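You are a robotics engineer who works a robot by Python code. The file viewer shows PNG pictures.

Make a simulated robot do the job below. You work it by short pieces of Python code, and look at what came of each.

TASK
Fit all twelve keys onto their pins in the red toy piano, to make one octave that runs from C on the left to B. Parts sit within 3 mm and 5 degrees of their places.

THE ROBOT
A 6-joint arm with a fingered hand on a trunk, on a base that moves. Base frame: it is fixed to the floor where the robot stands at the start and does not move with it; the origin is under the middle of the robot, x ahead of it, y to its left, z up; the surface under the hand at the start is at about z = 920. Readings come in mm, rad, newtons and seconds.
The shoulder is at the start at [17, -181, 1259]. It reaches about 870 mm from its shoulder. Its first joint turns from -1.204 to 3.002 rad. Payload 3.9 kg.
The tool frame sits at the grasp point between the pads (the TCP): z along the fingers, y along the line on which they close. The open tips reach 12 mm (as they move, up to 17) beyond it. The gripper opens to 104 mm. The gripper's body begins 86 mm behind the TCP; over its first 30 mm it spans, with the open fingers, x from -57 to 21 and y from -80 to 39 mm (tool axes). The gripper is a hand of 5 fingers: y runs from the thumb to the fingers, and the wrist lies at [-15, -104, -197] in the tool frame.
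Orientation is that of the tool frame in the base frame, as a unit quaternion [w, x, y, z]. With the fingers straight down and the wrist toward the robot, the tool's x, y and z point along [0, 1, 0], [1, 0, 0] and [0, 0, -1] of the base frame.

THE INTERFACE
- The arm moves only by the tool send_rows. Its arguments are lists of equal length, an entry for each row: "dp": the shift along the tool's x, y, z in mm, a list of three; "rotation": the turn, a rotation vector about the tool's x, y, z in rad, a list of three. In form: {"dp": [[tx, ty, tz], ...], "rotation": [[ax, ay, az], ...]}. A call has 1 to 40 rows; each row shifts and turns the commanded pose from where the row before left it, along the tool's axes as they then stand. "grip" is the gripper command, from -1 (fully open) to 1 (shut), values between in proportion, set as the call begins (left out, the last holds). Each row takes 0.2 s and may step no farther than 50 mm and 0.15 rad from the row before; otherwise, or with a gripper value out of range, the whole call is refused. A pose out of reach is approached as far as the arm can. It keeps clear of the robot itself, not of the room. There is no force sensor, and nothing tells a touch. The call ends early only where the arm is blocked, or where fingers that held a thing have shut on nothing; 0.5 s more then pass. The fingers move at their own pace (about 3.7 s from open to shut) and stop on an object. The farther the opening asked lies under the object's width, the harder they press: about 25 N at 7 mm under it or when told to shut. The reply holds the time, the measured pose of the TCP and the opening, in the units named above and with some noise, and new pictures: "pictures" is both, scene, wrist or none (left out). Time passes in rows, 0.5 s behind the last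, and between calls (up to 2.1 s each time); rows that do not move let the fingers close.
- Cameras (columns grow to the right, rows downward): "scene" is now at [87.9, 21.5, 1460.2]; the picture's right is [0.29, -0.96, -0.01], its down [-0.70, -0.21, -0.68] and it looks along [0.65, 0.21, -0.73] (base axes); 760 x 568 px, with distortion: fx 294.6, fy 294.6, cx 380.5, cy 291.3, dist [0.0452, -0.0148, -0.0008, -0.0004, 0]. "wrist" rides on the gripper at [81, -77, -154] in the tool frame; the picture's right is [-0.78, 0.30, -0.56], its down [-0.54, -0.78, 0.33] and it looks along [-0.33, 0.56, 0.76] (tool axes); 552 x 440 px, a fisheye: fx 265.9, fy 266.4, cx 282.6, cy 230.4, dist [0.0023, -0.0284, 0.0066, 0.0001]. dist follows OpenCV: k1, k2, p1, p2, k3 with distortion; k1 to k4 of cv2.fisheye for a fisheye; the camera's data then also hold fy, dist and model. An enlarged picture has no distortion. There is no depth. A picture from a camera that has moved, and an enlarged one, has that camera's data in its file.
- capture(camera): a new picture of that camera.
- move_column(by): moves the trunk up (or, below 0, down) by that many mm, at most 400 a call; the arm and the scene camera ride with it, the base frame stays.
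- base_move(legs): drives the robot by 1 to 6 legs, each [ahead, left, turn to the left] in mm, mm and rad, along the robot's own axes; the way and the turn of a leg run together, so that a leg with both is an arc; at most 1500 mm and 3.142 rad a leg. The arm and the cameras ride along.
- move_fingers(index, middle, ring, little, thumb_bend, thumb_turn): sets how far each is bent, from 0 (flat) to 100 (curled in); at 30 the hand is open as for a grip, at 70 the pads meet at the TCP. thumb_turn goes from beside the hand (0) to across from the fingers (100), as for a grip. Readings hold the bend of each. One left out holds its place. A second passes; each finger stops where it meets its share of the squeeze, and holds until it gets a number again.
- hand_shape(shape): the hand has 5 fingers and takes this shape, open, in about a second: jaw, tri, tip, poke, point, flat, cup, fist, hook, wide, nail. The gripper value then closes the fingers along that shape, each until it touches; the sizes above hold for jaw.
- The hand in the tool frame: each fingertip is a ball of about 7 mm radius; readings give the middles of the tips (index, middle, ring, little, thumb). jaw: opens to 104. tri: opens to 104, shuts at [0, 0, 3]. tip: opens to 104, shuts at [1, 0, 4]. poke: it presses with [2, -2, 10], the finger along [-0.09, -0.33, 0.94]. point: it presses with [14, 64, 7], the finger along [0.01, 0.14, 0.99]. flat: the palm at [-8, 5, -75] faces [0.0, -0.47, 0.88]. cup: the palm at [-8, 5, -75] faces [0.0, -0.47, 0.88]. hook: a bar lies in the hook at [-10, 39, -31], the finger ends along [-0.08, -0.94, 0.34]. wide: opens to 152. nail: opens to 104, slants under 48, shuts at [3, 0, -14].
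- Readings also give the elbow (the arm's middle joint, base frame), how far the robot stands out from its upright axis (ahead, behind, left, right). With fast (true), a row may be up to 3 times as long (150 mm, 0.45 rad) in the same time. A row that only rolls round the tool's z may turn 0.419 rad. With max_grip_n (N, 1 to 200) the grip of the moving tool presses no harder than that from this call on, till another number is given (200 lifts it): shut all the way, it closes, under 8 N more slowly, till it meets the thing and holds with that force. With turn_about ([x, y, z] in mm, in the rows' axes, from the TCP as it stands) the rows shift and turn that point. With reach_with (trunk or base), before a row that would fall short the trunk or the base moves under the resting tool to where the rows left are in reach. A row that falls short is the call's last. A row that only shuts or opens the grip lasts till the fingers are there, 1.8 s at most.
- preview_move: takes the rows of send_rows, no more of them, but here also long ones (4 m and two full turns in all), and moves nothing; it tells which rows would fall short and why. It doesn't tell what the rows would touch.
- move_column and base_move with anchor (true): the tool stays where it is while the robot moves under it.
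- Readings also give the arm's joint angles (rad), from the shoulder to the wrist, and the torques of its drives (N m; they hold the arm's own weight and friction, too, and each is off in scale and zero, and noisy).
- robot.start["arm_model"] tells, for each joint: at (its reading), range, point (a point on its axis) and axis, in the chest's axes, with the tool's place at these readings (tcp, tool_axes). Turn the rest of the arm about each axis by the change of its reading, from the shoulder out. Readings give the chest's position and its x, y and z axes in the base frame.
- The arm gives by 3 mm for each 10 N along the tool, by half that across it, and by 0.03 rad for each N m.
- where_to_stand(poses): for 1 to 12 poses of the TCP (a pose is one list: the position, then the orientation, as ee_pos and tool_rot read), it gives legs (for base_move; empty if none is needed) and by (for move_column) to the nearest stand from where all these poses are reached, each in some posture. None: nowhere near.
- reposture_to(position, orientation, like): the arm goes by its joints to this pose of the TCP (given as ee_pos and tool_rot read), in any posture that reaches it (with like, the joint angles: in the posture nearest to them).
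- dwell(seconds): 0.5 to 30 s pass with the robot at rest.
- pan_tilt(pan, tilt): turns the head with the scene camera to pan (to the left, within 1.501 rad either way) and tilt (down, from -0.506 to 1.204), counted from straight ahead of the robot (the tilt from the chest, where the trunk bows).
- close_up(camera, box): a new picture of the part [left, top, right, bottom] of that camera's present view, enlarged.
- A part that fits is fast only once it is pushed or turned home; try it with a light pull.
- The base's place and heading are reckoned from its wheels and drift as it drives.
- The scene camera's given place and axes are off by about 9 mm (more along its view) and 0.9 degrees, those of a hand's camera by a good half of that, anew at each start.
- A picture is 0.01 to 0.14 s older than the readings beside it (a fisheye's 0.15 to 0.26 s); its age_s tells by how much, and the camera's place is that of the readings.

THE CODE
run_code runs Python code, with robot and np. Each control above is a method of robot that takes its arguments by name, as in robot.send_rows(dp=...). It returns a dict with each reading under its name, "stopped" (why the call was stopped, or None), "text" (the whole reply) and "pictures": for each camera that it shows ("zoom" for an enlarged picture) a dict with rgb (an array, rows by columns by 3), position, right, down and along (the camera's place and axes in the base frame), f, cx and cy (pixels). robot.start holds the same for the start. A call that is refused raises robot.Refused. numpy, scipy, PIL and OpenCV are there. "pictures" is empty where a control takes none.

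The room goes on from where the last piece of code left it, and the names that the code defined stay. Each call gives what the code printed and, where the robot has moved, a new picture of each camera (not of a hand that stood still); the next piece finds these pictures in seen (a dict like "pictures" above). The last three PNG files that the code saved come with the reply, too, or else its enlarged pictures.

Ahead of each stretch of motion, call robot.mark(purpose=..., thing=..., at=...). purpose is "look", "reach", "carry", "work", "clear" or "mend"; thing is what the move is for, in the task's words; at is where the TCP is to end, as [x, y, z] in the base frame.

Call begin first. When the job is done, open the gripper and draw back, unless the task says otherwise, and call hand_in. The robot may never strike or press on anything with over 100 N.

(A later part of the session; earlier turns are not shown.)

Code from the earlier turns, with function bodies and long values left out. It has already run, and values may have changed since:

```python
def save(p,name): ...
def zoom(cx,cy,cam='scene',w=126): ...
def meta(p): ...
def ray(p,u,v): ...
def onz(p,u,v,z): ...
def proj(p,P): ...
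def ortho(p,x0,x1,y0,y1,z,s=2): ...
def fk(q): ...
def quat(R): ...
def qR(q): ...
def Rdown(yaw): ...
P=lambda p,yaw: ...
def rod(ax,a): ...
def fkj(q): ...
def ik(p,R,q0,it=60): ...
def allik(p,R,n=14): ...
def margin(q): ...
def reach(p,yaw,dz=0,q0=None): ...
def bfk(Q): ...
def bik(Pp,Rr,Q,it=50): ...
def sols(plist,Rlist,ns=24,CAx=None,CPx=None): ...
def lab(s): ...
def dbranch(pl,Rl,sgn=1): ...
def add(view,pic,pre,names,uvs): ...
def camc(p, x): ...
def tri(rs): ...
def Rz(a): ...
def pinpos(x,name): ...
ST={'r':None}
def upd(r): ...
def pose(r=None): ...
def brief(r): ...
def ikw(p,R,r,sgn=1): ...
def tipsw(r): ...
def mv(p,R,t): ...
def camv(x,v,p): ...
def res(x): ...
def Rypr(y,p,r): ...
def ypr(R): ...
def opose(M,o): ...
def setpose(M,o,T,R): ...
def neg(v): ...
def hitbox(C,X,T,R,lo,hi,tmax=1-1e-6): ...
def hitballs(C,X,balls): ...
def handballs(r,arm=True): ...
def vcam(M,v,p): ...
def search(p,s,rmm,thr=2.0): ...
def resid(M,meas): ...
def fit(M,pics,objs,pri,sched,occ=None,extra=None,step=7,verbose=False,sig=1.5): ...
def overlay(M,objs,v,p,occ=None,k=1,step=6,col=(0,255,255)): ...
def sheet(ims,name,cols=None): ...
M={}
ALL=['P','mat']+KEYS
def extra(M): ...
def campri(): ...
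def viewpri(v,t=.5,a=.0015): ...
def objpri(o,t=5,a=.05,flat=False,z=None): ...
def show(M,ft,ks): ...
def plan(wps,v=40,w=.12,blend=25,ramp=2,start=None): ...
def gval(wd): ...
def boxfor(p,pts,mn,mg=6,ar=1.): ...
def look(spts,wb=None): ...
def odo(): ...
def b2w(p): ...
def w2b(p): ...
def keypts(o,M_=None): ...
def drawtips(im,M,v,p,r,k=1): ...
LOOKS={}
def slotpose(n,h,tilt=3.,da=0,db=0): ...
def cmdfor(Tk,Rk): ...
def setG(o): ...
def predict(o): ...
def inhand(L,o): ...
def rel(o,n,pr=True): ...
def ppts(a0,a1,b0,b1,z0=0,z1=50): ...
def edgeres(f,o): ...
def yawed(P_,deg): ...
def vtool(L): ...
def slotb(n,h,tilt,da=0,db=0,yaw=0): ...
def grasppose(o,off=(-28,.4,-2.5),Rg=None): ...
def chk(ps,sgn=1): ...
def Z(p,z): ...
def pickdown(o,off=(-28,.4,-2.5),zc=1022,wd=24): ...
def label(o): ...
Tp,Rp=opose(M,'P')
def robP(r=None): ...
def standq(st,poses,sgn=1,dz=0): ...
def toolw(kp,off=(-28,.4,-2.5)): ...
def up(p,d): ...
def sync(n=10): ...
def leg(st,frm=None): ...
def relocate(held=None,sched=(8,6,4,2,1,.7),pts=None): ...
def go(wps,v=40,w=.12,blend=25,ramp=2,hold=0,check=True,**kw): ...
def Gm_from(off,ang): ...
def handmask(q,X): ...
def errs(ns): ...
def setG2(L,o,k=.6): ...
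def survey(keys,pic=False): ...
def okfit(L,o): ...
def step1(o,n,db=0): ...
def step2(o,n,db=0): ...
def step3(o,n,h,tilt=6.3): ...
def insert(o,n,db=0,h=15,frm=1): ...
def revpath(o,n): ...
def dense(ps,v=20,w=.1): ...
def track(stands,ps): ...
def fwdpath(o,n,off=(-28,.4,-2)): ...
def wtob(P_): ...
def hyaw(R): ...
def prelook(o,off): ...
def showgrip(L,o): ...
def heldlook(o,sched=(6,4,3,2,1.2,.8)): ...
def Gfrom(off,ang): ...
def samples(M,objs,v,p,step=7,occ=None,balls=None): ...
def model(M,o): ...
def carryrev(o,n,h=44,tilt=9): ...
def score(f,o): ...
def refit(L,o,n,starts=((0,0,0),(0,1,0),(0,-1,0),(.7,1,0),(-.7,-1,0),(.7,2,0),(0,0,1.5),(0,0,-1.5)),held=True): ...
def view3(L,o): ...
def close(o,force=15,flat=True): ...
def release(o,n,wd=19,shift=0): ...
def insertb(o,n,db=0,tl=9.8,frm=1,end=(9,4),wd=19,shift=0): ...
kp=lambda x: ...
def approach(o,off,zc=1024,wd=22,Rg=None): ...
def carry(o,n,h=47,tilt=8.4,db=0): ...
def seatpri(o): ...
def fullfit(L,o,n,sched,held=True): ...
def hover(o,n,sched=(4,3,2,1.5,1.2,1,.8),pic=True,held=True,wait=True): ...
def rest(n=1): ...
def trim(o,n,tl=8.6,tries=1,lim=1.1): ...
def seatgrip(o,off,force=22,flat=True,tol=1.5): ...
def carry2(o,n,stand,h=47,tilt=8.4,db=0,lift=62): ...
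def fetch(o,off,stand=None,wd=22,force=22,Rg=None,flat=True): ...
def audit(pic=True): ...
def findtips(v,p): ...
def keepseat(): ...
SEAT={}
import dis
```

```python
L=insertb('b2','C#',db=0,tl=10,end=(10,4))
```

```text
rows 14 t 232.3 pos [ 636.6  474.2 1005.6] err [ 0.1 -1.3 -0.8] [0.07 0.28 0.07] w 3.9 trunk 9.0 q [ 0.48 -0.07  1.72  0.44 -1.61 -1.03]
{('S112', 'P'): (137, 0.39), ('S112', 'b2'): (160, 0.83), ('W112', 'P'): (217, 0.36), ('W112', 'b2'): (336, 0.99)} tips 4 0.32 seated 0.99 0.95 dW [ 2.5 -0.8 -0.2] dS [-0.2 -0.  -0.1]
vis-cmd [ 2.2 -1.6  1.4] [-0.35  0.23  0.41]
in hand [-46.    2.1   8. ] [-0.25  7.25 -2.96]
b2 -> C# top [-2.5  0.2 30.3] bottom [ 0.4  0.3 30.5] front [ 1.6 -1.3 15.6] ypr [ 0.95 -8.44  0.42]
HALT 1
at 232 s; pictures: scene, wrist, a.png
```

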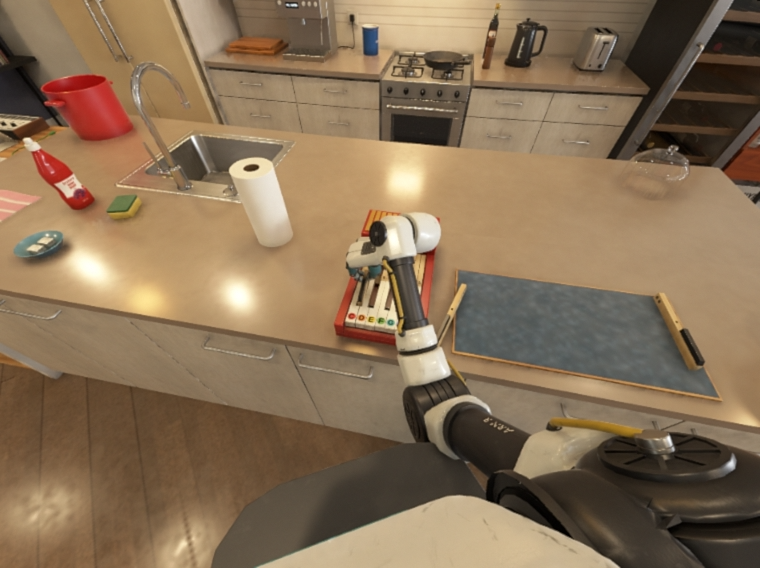

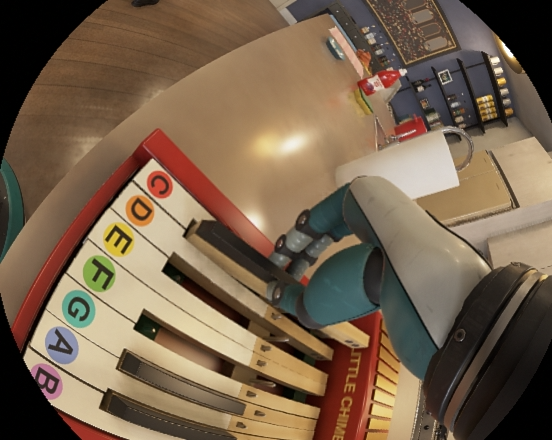

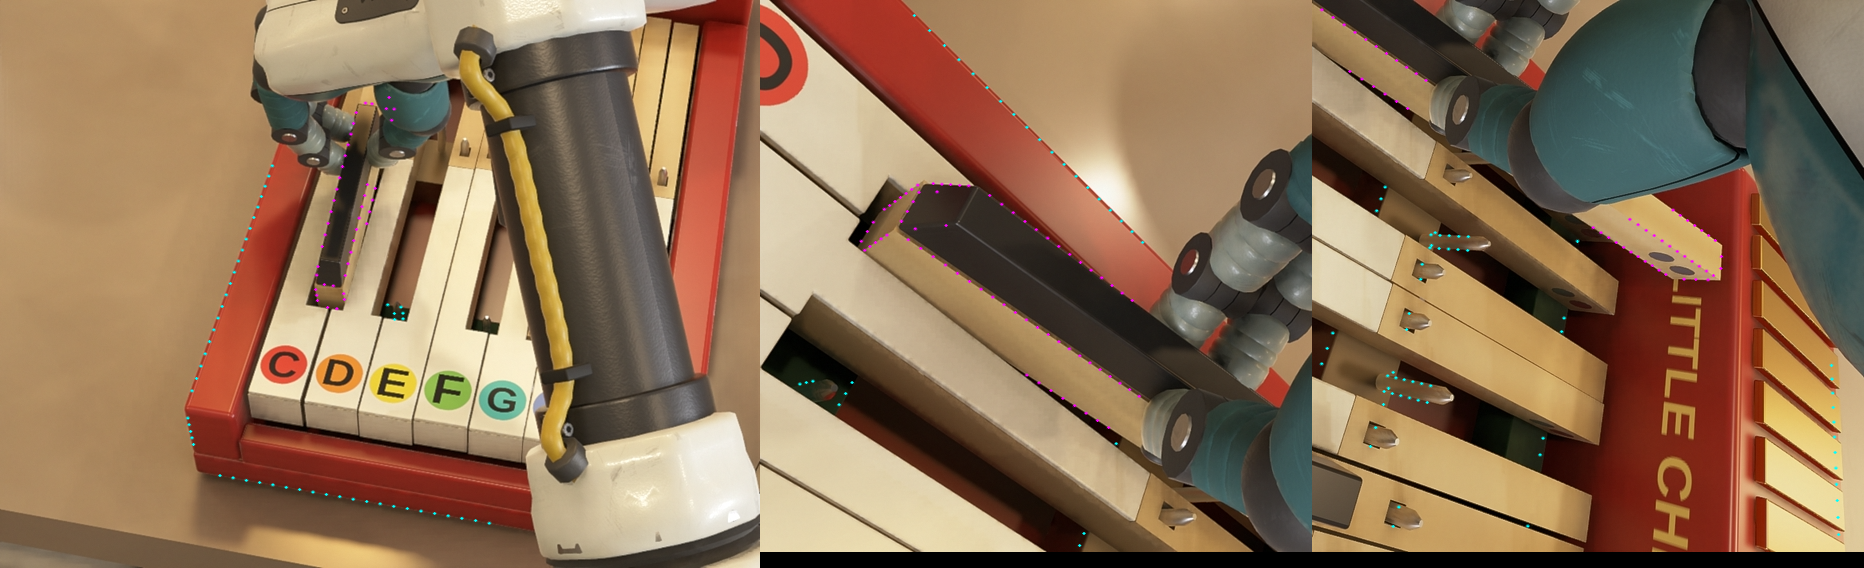

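```python
rest()
L=hover('b2','C#')
```

```text
{('S113', 'P'): (136, 0.39), ('S113', 'b2'): (157, 0.85), ('W113', 'P'): (217, 0.37), ('W113', 'b2'): (338, 0.99)} tips 4 0.28 seated 0.99 0.96 dW [ 2.5 -1.  -0.3] dS [-0.2 -0.  -0.1]
vis-cmd [ 2.1 -1.4  1.7] [-0.33  0.21  0.41]
in hand [-46.1   1.7   8.4] [ 0.26  7.82 -3.61]
b2 -> C# top [-2.4  1.1 29.8] bottom [ 0.4  1.1 30. ] front [ 1.4 -1.5 16. ] ypr [ 1.5  -7.93 -0.36]
at 233 s; pictures: scene, wrist, a.png
```

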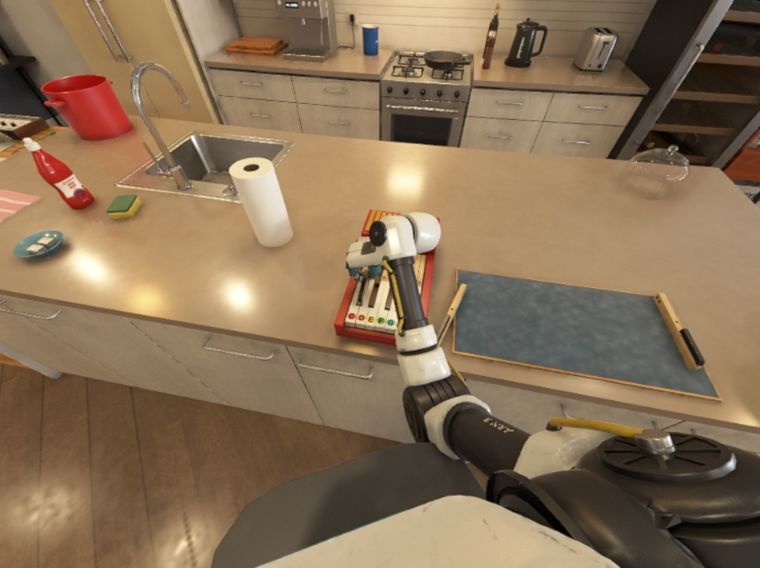

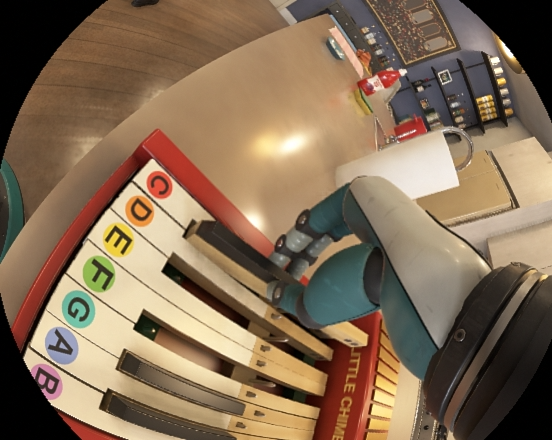

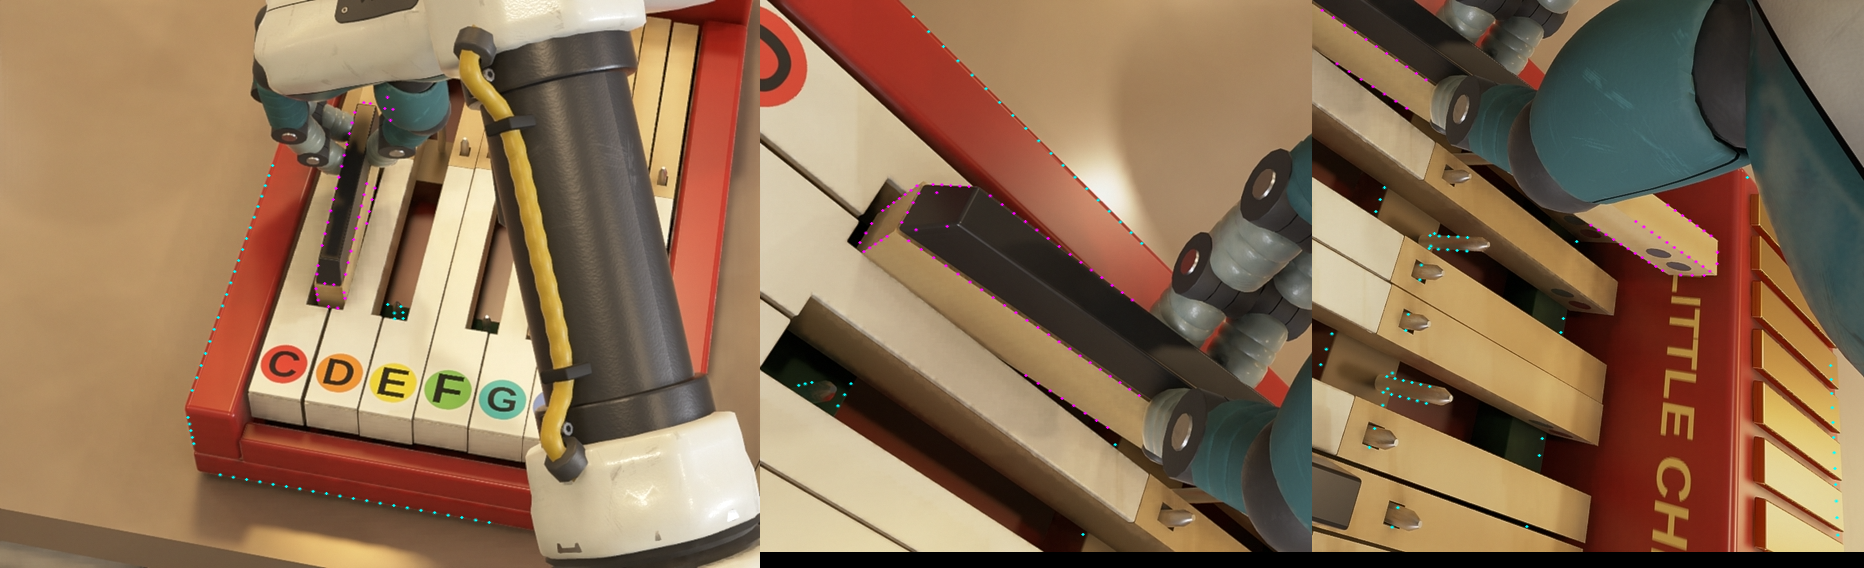

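```python
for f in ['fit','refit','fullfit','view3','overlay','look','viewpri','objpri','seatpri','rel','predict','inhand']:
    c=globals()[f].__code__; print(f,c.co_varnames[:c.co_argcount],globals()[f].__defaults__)
print(L.keys(), L['sv'],L['wv'])
print({k:round(float(v),4) for k,v in M.items() if k.split('.')[0] in ('P','S111','S112','S113','W111','W112','W113')})
dis.dis(hover)
```

```text
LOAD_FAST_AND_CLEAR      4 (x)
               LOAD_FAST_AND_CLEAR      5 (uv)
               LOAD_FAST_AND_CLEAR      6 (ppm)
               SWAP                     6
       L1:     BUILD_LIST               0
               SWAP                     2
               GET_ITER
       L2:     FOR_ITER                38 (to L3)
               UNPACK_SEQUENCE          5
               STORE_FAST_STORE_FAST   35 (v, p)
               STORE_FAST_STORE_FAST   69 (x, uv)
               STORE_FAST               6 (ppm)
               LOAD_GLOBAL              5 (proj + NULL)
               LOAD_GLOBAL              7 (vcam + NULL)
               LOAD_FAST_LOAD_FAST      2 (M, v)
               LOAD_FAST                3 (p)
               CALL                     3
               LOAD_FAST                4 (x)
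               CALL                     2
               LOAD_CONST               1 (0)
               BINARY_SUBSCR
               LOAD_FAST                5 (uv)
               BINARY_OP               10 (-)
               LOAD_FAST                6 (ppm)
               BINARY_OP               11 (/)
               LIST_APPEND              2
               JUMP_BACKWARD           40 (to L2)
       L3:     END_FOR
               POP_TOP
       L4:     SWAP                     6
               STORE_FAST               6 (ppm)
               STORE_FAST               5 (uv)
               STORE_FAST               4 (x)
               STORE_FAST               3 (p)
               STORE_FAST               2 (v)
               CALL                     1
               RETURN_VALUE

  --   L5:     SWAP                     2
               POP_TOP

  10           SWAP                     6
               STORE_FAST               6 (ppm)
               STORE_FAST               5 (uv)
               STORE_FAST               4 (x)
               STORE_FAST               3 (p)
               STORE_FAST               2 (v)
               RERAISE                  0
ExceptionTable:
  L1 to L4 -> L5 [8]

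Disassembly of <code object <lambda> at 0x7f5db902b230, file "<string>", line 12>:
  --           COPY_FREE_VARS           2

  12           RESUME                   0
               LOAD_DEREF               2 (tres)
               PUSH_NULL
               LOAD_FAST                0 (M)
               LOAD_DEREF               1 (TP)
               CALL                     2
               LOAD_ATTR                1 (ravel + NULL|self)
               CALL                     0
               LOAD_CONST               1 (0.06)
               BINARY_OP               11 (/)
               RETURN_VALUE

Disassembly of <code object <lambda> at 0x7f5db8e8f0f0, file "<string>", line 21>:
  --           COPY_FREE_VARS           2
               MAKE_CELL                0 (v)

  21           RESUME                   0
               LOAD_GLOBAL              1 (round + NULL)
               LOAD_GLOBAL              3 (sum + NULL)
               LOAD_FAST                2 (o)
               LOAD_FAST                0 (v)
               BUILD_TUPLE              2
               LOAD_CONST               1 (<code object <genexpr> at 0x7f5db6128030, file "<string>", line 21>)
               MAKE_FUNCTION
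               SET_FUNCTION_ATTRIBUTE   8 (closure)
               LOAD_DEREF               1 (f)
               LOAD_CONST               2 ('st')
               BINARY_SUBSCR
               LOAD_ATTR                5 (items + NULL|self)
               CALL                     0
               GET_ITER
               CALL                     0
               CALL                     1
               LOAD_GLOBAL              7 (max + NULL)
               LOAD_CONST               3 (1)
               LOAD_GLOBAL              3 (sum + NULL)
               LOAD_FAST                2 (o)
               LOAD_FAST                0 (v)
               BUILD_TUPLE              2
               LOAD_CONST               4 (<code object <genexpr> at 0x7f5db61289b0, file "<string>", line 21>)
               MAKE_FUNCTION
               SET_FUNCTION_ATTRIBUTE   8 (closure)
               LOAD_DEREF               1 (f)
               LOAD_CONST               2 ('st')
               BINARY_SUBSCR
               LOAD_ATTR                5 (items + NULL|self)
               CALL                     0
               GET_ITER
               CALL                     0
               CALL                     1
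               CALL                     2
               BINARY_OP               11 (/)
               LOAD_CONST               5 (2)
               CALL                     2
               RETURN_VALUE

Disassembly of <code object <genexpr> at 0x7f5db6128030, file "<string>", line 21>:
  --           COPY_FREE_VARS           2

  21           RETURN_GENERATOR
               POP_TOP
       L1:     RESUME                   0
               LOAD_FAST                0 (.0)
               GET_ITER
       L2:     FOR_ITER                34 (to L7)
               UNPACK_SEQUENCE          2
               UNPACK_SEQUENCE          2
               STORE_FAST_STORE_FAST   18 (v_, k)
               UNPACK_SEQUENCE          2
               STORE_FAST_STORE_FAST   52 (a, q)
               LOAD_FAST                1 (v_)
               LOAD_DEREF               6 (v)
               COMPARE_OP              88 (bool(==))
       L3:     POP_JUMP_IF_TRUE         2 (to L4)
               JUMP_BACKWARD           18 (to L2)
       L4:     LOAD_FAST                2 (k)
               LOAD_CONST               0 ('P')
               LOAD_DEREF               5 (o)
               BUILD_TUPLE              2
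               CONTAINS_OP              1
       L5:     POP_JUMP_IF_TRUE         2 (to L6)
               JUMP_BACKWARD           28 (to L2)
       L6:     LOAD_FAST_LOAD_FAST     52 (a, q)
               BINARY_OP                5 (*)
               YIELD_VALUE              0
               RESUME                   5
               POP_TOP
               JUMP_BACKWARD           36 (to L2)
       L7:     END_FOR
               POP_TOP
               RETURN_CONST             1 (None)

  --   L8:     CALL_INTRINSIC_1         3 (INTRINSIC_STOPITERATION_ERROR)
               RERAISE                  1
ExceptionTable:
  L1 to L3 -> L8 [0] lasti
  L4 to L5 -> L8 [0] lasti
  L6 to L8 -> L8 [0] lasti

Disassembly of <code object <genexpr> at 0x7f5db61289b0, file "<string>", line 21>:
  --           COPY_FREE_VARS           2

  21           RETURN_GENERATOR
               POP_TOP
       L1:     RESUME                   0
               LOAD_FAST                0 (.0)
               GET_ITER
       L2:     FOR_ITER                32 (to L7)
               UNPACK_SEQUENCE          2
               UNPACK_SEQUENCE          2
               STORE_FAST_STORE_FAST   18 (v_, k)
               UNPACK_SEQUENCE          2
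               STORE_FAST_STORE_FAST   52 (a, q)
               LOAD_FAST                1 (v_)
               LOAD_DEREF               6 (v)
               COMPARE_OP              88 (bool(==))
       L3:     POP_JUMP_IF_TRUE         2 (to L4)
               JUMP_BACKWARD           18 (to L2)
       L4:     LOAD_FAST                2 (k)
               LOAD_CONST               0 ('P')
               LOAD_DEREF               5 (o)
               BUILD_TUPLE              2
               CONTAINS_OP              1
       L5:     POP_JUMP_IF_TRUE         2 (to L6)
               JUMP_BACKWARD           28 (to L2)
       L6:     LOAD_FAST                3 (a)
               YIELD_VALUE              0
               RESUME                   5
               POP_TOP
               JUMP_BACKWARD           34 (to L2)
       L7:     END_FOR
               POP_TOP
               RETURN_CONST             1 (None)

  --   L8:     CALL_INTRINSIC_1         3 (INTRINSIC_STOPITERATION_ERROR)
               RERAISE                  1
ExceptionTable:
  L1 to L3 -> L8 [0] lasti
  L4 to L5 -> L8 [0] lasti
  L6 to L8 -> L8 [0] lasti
at 233 s; pictures: none, as the robot has not moved
```

```python
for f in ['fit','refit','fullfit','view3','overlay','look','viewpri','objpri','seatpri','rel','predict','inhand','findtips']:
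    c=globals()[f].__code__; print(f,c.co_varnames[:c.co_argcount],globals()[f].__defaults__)
print(L.keys(), L['sv'],L['wv'])
print({k:round(float(v),4) for k,v in M.items() if k.split('.')[0] in ('P','S111','S112','S113','W111','W112','W113')})
print(L['f']['st'])
print([(p['kind'] if 'kind' in p else None, list(p.keys())) if isinstance(p,dict) else (p[0],list(p[1].keys())) for p in L['pics']])
```

```text
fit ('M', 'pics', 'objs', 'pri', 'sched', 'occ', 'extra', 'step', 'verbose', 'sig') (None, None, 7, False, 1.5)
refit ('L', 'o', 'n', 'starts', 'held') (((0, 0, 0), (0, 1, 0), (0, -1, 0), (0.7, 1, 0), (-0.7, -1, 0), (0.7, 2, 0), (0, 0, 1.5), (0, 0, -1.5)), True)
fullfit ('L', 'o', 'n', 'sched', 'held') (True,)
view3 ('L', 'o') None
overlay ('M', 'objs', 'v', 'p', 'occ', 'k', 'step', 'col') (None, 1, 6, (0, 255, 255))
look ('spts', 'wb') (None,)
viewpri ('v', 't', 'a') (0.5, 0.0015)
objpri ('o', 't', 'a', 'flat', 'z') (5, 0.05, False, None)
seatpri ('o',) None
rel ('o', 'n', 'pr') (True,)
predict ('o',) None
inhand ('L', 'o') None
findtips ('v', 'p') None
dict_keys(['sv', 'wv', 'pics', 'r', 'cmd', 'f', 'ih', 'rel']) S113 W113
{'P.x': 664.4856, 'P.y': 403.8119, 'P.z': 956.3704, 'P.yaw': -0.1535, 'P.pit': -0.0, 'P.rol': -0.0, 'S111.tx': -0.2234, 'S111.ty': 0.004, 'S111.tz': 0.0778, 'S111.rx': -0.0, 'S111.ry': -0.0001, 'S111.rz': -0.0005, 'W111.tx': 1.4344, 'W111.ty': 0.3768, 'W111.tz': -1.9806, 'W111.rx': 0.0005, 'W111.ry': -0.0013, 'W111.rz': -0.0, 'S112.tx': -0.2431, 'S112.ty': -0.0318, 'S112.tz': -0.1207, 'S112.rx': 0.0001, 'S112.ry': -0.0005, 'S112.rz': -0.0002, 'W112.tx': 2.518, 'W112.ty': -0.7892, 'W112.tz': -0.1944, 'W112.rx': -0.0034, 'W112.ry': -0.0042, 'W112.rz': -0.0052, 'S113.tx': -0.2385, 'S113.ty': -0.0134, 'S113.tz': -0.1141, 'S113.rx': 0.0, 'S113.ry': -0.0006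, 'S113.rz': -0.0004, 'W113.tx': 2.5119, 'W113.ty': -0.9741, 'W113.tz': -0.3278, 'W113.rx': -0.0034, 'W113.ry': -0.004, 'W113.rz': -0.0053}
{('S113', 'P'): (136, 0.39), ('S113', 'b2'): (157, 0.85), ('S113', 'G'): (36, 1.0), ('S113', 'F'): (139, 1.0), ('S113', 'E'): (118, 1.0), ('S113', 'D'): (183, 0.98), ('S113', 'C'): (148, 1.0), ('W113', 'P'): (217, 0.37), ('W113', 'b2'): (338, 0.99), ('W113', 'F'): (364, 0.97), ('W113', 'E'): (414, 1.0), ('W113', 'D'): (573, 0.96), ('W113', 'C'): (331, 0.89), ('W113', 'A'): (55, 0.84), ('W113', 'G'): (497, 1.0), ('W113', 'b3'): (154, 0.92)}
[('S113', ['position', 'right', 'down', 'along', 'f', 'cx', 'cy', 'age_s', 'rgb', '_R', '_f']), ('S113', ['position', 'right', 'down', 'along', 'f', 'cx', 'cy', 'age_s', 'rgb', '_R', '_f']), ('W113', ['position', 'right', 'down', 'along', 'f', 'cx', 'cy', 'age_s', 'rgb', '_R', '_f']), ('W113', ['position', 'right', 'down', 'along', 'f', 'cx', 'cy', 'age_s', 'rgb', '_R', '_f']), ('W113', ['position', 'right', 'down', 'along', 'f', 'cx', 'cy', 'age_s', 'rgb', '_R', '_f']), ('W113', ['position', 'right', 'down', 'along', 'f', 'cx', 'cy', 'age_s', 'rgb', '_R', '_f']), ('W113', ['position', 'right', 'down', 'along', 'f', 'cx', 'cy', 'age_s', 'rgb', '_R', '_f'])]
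at 233 s; pictures: none, as the robot has not moved
```

```python
import cv2
from PIL import Image
print(type(LOOKS), list(LOOKS.keys())[-4:] if isinstance(LOOKS,dict) else len(LOOKS))
L1=LOOKS[111]; L3=LOOKS[113]
for i in range(2):
    p1=L1['pics'][i][1]; p3=L3['pics'][i][1]
    print(p1['f'],p1['cx'],p1['cy'],np.round(p1['position'],2),np.round(p1['along'],5)); print(p3['f'],p3['cx'],p3['cy'],np.round(p3['position'],2),np.round(p3['along'],5))
ims=[overlay(M,['P'],'S111',L1['pics'][0][1],occ=None),overlay(M,['P'],'S113',L3['pics'][0][1],occ=None)]
sheet(ims,'a.png')
ims=[overlay(M,['P'],'S111',L1['pics'][1][1],occ=None),overlay(M,['P'],'S113',L3['pics'][1][1],occ=None)]
sheet(ims,'b.png')
```

```text
<class 'dict'> [110, 111, 112, 113]
1644.8 445.5 225.8 [ 148.1  410.9 1541.7] [ 0.643  0.021 -0.766]
1644.8 445.5 225.8 [ 148.   410.9 1541.7] [ 0.643  0.021 -0.765]
1780.9 333.0 403.1 [ 148.1  410.9 1541.7] [ 0.643  0.021 -0.766]
1780.9 333.0 403.1 [ 148.   410.9 1541.7] [ 0.643  0.021 -0.765]
at 233 s; pictures: a.png, b.png
```

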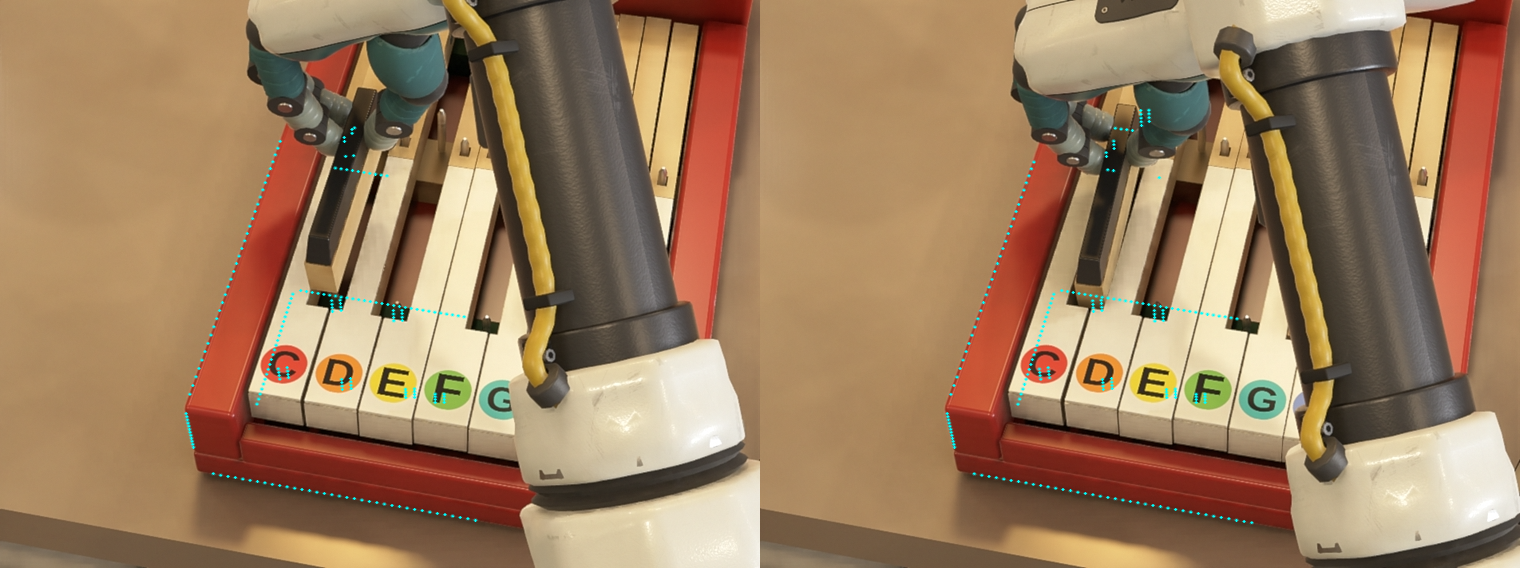

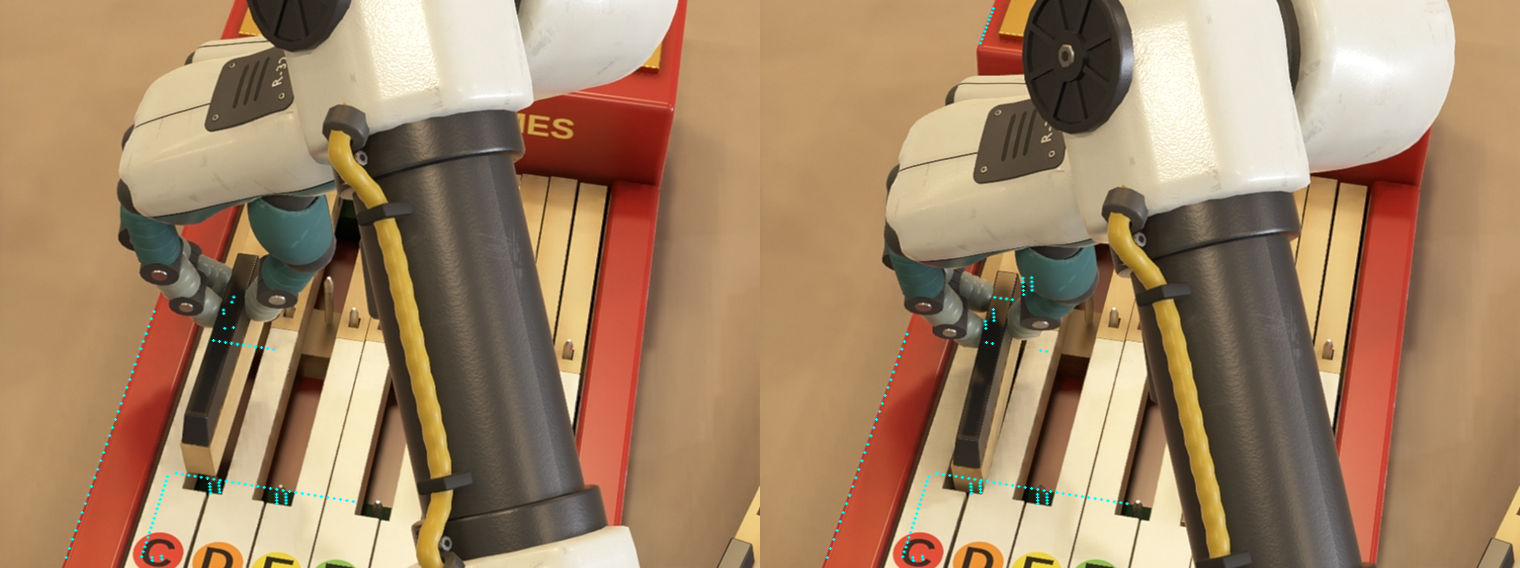

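```python
for v,p in L['pics']:
    t=findtips(v,p)
    print(v,[(np.round(Rp.T@(np.ravel(x[2])-Tp),1).tolist(),np.round((proj(vcam(M,v,p),x[2])[0]-x[3])/x[4],2).tolist()) for x in t] if len(t) and len(t[0])==5 else t)
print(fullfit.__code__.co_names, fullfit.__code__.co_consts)
print(viewpri('S113',.7,.0015))
print(seatpri('D'), SEAT.keys() if hasattr(SEAT,'keys') else SEAT)
```

```text
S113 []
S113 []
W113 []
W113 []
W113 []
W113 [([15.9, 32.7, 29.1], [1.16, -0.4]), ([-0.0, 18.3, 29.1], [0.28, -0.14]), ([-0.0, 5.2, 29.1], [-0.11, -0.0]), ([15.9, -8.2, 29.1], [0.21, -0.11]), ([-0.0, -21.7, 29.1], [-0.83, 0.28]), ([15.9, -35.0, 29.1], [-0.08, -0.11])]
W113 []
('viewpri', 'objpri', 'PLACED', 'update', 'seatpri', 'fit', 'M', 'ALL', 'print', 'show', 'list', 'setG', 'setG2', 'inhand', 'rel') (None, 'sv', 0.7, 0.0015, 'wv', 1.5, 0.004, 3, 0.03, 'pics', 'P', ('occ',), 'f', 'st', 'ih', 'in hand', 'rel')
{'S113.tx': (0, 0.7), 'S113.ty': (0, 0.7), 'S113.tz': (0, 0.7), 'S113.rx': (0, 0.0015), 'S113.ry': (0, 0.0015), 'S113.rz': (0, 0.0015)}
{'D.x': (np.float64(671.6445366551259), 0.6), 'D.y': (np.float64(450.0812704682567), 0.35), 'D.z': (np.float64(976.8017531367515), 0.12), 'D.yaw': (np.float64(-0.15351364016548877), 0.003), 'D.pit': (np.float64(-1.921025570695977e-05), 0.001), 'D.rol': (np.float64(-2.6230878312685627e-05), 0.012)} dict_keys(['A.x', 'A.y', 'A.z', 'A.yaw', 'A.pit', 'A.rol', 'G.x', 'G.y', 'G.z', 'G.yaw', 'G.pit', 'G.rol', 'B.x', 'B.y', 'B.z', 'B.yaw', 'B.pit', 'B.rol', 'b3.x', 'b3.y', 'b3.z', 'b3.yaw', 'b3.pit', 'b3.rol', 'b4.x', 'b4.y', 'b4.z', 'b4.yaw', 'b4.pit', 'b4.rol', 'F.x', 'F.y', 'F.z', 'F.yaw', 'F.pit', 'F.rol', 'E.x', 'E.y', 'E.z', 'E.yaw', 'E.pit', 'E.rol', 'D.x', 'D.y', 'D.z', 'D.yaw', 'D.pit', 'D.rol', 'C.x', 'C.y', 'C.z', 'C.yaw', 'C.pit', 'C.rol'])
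at 233 s; pictures: none, as the robot has not moved
```

```python
sv,wv=L['sv'],L['wv']
for v,pri in ((sv,viewpri(sv,.7,.0015)),(wv,viewpri(wv,1.5,.004))):
    for k in list(pri): M[k]=0.
    pics=[x for x in L['pics'] if x[0]==v]
    f_=fit(M,pics,['P'],pri,(3,2,1.5,1,.8),occ=ALL)
    print(v,f_['st'],[round(float(M[k]),4) for k in pri])
    pr=dict(pri)
    oth=['C','D','E','F','G']
    for k in oth: pr.update(seatpri(k))
    f_=fit(M,pics,['P']+oth,pr,(1.5,1,.8),occ=ALL)
    print(v,f_['st'],[round(float(M[k]),4) for k in pri])
f_=fit(M,L['pics'],['b2'],objpri('b2',3,.04),(2,1.5,1,.8),occ=ALL); print(f_['st']); rel('b2','C#')
for k in 'CDE': rel(k,k)
```

```text
S113 {('S113', 'P'): (135, 0.99)} [0.01, 0.0372, -0.0221, 0.0, -0.0001, -0.0003]
S113 {('S113', 'P'): (136, 0.99), ('S113', 'C'): (143, 1.0), ('S113', 'D'): (203, 0.94), ('S113', 'E'): (136, 1.0), ('S113', 'F'): (136, 1.0), ('S113', 'G'): (34, 1.0)} [-0.04, -0.0874, -0.1065, 0.0, -0.0001, -0.0001]
W113 {('W113', 'P'): (250, 0.89)} [1.1015, 0.1744, -0.3386, 0.0002, 0.0001, -0.0]
W113 {('W113', 'P'): (249, 0.84), ('W113', 'C'): (336, 0.92), ('W113', 'D'): (582, 0.89), ('W113', 'E'): (431, 0.96), ('W113', 'F'): (382, 0.95), ('W113', 'G'): (376, 0.95)} [1.7628, 0.0364, -0.3411, -0.0007, -0.0026, -0.0004]
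{('S113', 'b2'): (157, 0.97), ('W113', 'b2'): (338, 0.99)}
b2 -> C# top [-2.5  0.5 29.1] bottom [ 0.2  0.5 29.3] front [ 1.2 -1.9 15.7] ypr [ 1.41 -7.73 -0.1 ]
C -> C top [-0.8  0.1  0.6] bottom [-0.8 -0.3  0.6] front [-0.8 -0.   0.7] ypr [-0.11  0.05 -1.03]
D -> D top [-0.7  0.3  0.4] bottom [-0.7 -0.1  0.4] front [-0.7 -0.5  0.3] ypr [ 0.2  -0.04 -1.13]
E -> E top [-1.1 -0.3  0.5] bottom [-1.1 -0.8  0.5] front [-1.1 -0.8  0.5] ypr [-0.02  0.01 -1.5 ]
at 233 s; pictures: none, as the robot has not moved
```

```python
findtips0=findtips
findtips=lambda v,p: []
L=hover('b2','C#')
```

```text
{('S114', 'P'): (137, 0.98), ('S114', 'b2'): (161, 0.96), ('W114', 'P'): (252, 0.81), ('W114', 'b2'): (338, 0.99)} tips 0  seated 0.99 0.94 dW [ 1.9  0.4 -0.5] dS [-0.1  0.1 -0.2]
vis-cmd [ 2.2 -2.   1.1] [0.01 0.41 0.39]
in hand [-46.1   1.6   8.6] [ 0.24  7.74 -3.73]
b2 -> C# top [-2.3  0.6 28.9] bottom [ 0.4  0.7 29.1] front [ 1.4 -1.8 15.3] ypr [ 1.39 -7.81 -0.12]
at 233 s; pictures: a.png
```

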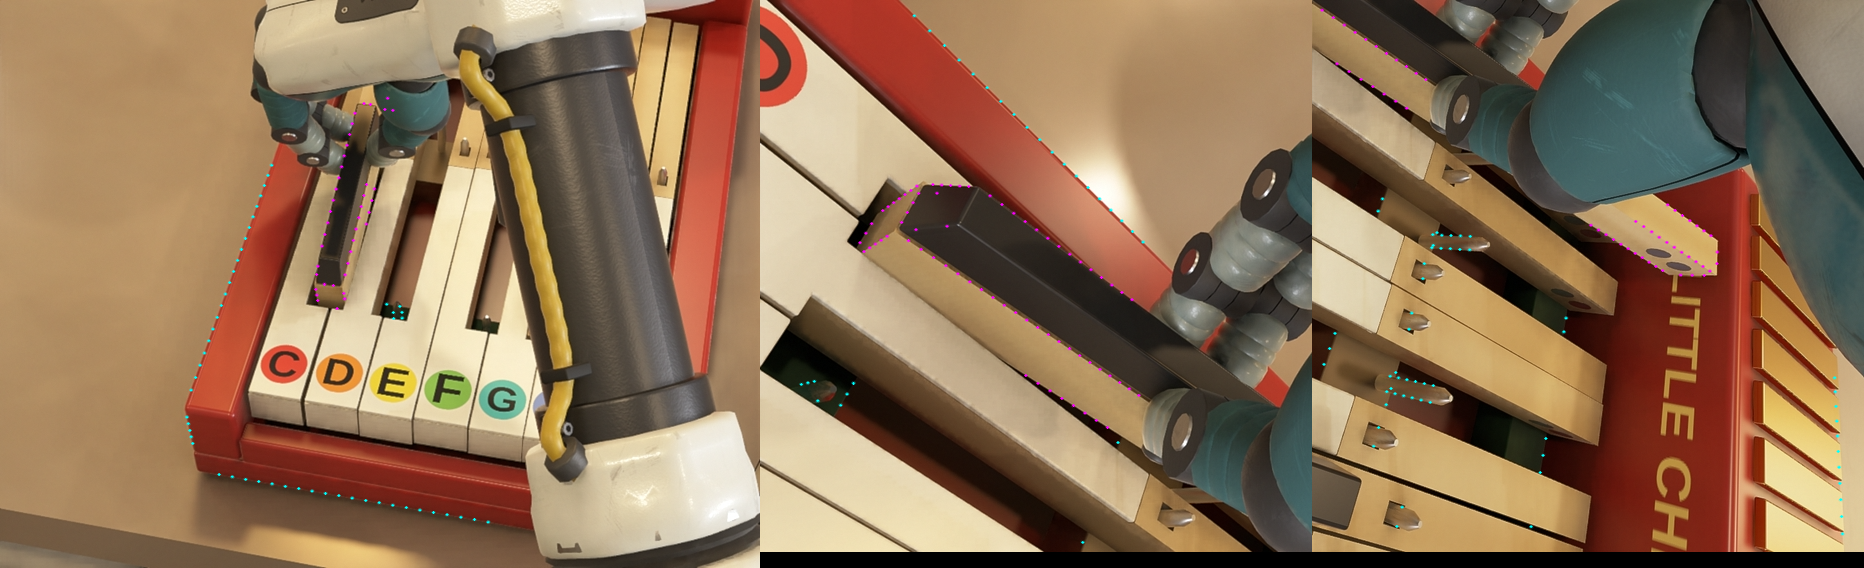

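```python
go([cmdfor(*slotb('C#',29.5,8.6,da=-.2,yaw=-.3)),cmdfor(*slotb('C#',26.3,9.6,da=0,yaw=-.3))],v=4,w=.02,blend=.5,ramp=0,hold=2)
L=hover('b2','C#')
```

```text
rows 5 t 233.9 pos [ 636.8  474.8 1001.7] err [ 1.1 -1.3 -0.3] [0.1  0.11 0.13] w 3.6 trunk 9.0 q [ 0.45 -0.09  1.74  0.39 -1.57 -1.04]
{('S115', 'P'): (134, 0.84), ('S115', 'b2'): (135, 0.84), ('W115', 'P'): (255, 0.59), ('W115', 'b2'): (293, 0.99)} tips 0  seated 1.0 0.9 dW [2.4 2.  0. ] dS [ 0.   0.2 -0.5]
vis-cmd [ 3.4 -2.5  1. ] [0.08 0.44 0.42]
in hand [-46.3   1.3   8.8] [ 0.74  7.86 -3.88]
b2 -> C# top [-1.7  0.  25.5] bottom [ 1.6 -0.1 25.8] front [ 2.9 -0.8  9.3] ypr [ 0.41 -9.34 -0.3 ]
at 234 s; pictures: scene, wrist, a.png
```

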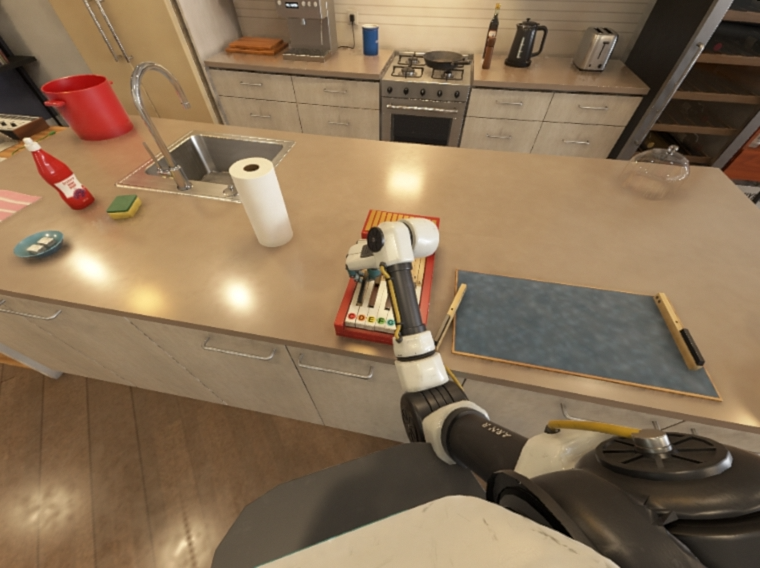

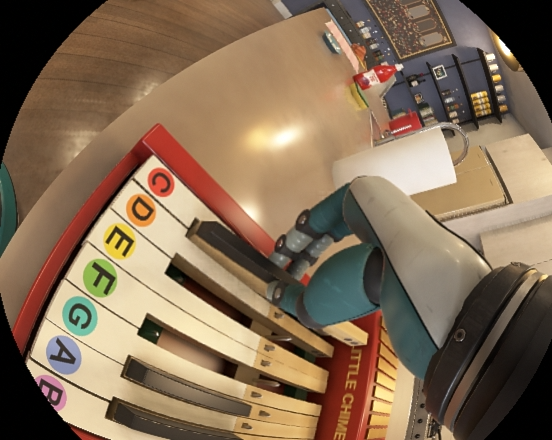

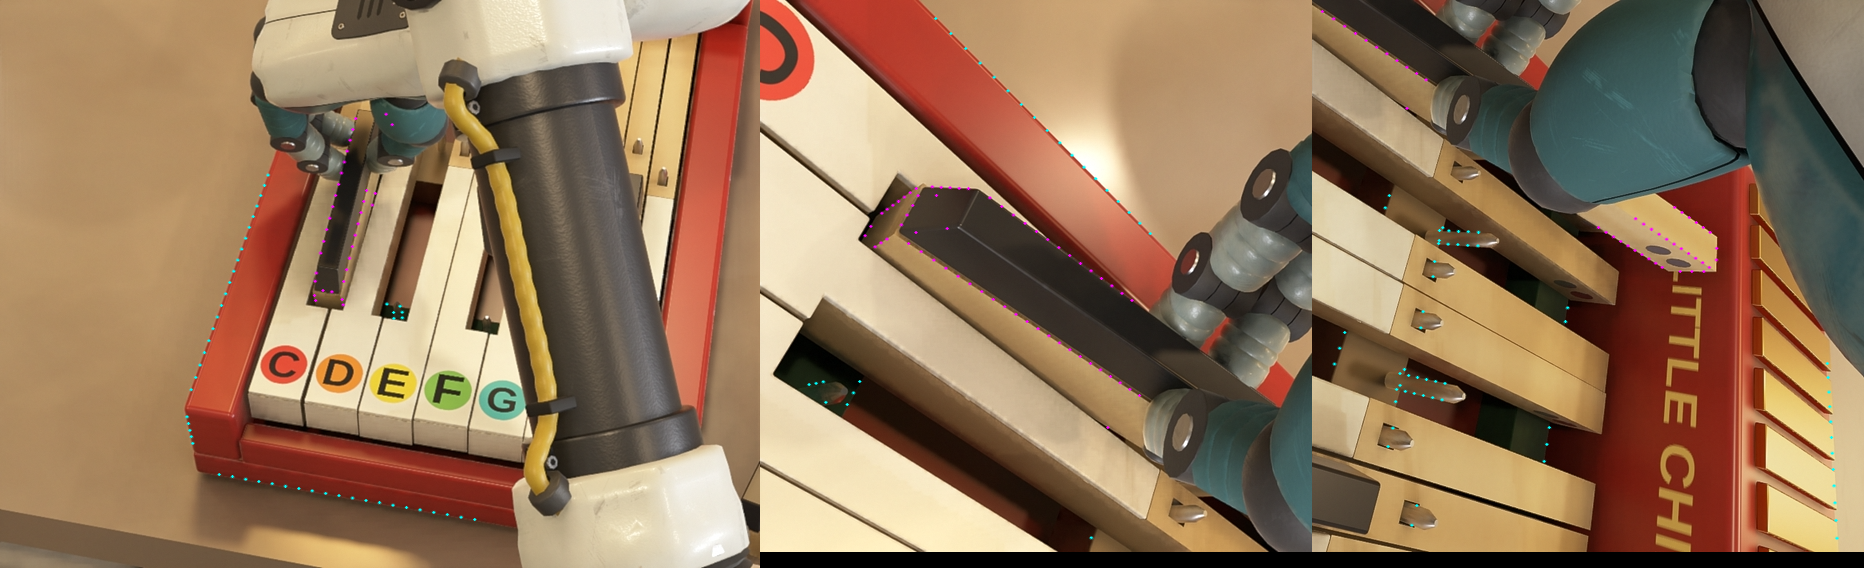

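```python
go([cmdfor(*slotb('C#',25.7,9.2,da=-.2,yaw=-.25)),cmdfor(*slotb('C#',19,8.3,da=0,yaw=-.25)),cmdfor(*slotb('C#',11,4.6,da=-.1))],v=5,w=.025,blend=.5,ramp=0,hold=2)
L=hover('b2','C#')
```

```text
rows 7 t 235.4 pos [637.1 475.  993. ] err [ 0.5 -0.6  1.4] [ 0.23 -0.38 -0.26] w 3.5 trunk 9.0 q [ 0.48 -0.06  1.68  0.45 -1.59 -0.99]
{('S116', 'P'): (139, 0.99), ('S116', 'b2'): (114, 0.75), ('W116', 'P'): (234, 0.82), ('W116', 'b2'): (229, 0.91)} tips 0  seated 0.99 0.96 dW [ 2.5  0.9 -1. ] dS [-0.   0.  -0.2]
vis-cmd [ 2.6 -2.2  2.7] [ 0.16 -0.08  0.08]
in hand [-43.2   1.9   7.9] [ 0.88  5.35 -3.44]
b2 -> C# top [-4.8 -1.  15.8] bottom [-2.2 -0.8 15.9] front [-1.3 -0.5  2.8] ypr [-0.19 -7.47  0.47]
at 235 s; pictures: scene, wrist, a.png
```

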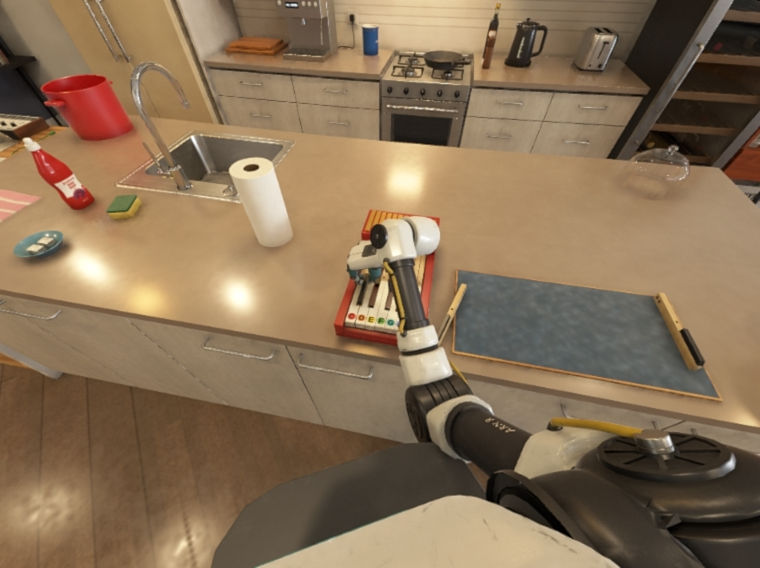

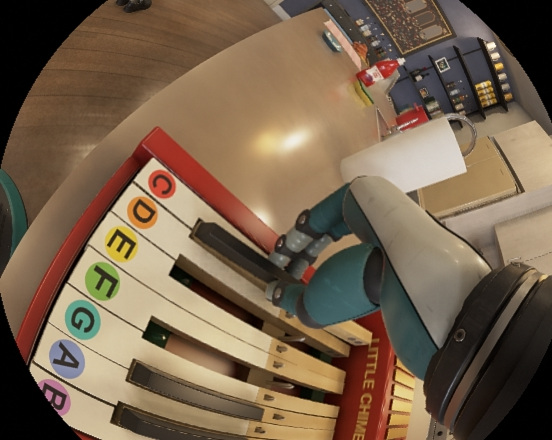

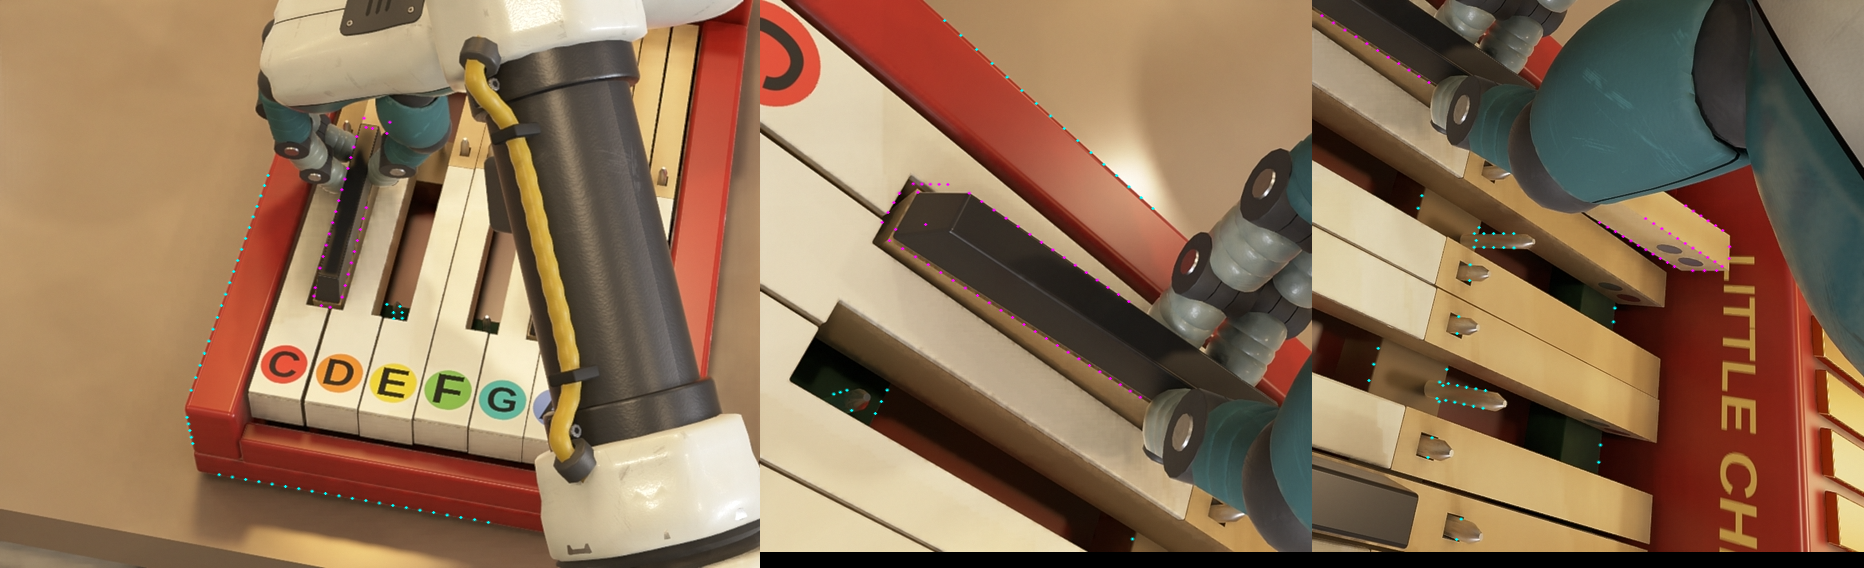

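```python
Gfrom(np.array((-46.3,1.7,8.2)),np.array((.8,5.5,-3.5)))
L=hover('b2','C#')
```

```text
{('S117', 'P'): (139, 0.98), ('S117', 'b2'): (114, 0.74), ('W117', 'P'): (234, 0.82), ('W117', 'b2'): (229, 0.91)} tips 0  seated 0.99 0.96 dW [ 2.5  0.9 -1. ] dS [-0.   0.  -0.2]
vis-cmd [ 2.6 -2.2  2.7] [ 0.16 -0.08  0.08]
in hand [-43.2   1.9   7.9] [ 0.88  5.35 -3.44]
b2 -> C# top [-4.8 -1.  15.8] bottom [-2.2 -0.8 15.9] front [-1.3 -0.5  2.7] ypr [-0.19 -7.47  0.47]
at 235 s; pictures: a.png
```

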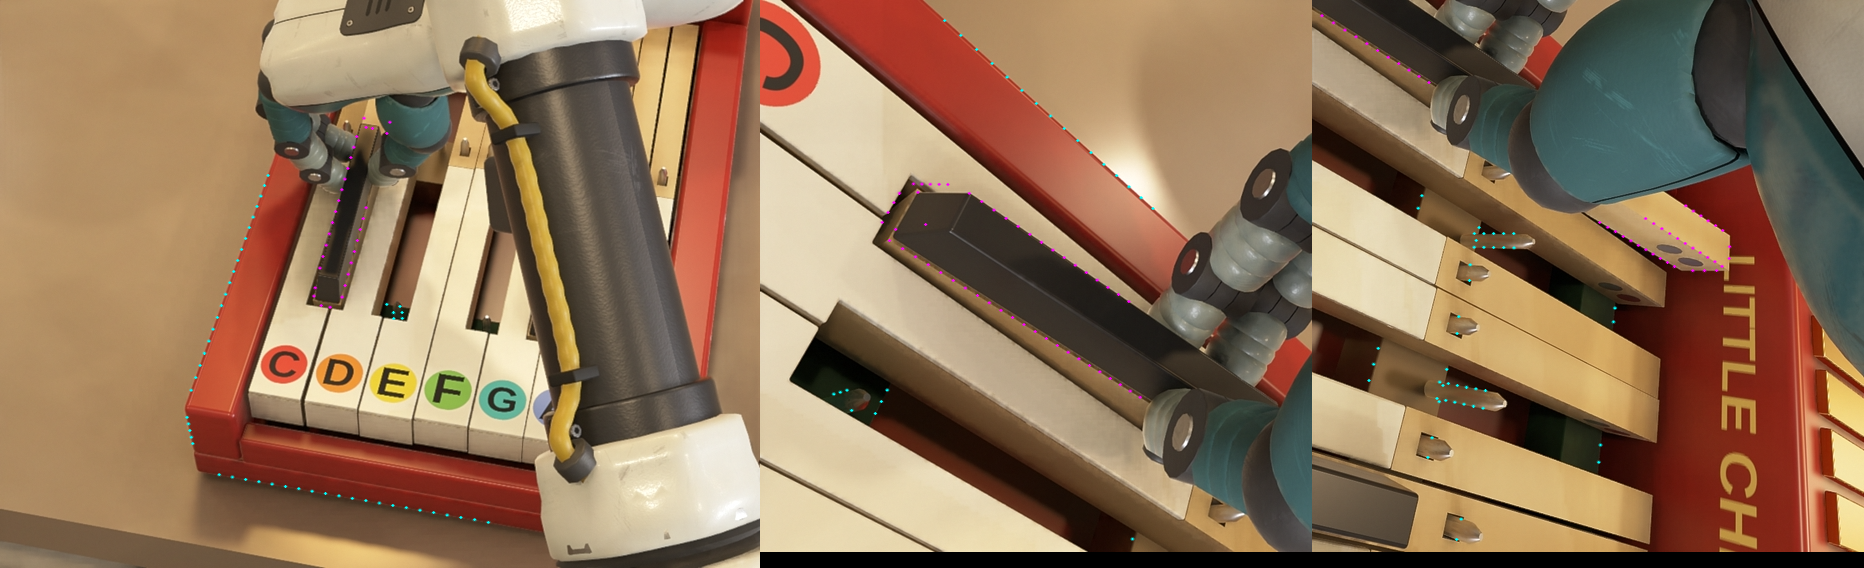

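```python
L=release('b2','C#',wd=19)
```

```text
w 19.7 None [[8.7, 16.6, 3.3], [-8.1, 17.3, 4.0], [0.2, -17.8, 3.0]]
{('S118', 'b2'): (75, 0.79), ('W118', 'b2'): (115, 0.95), ('S118', 'P'): (146, 0.94), ('W118', 'P'): (232, 0.84)} tips 0  seated 0.99 0.95 dW [ 2.6  0.6 -0.9] dS [-0.   0.  -0.3]
b2 -> C# top [ 1.6  1.3 -1.3] bottom [ 1.7  1.3 -1.3] front [ 1.7  1.1 -2.2] ypr [ 0.08 -0.49 -0.01]
at 237 s; pictures: scene, wrist, a.png
```

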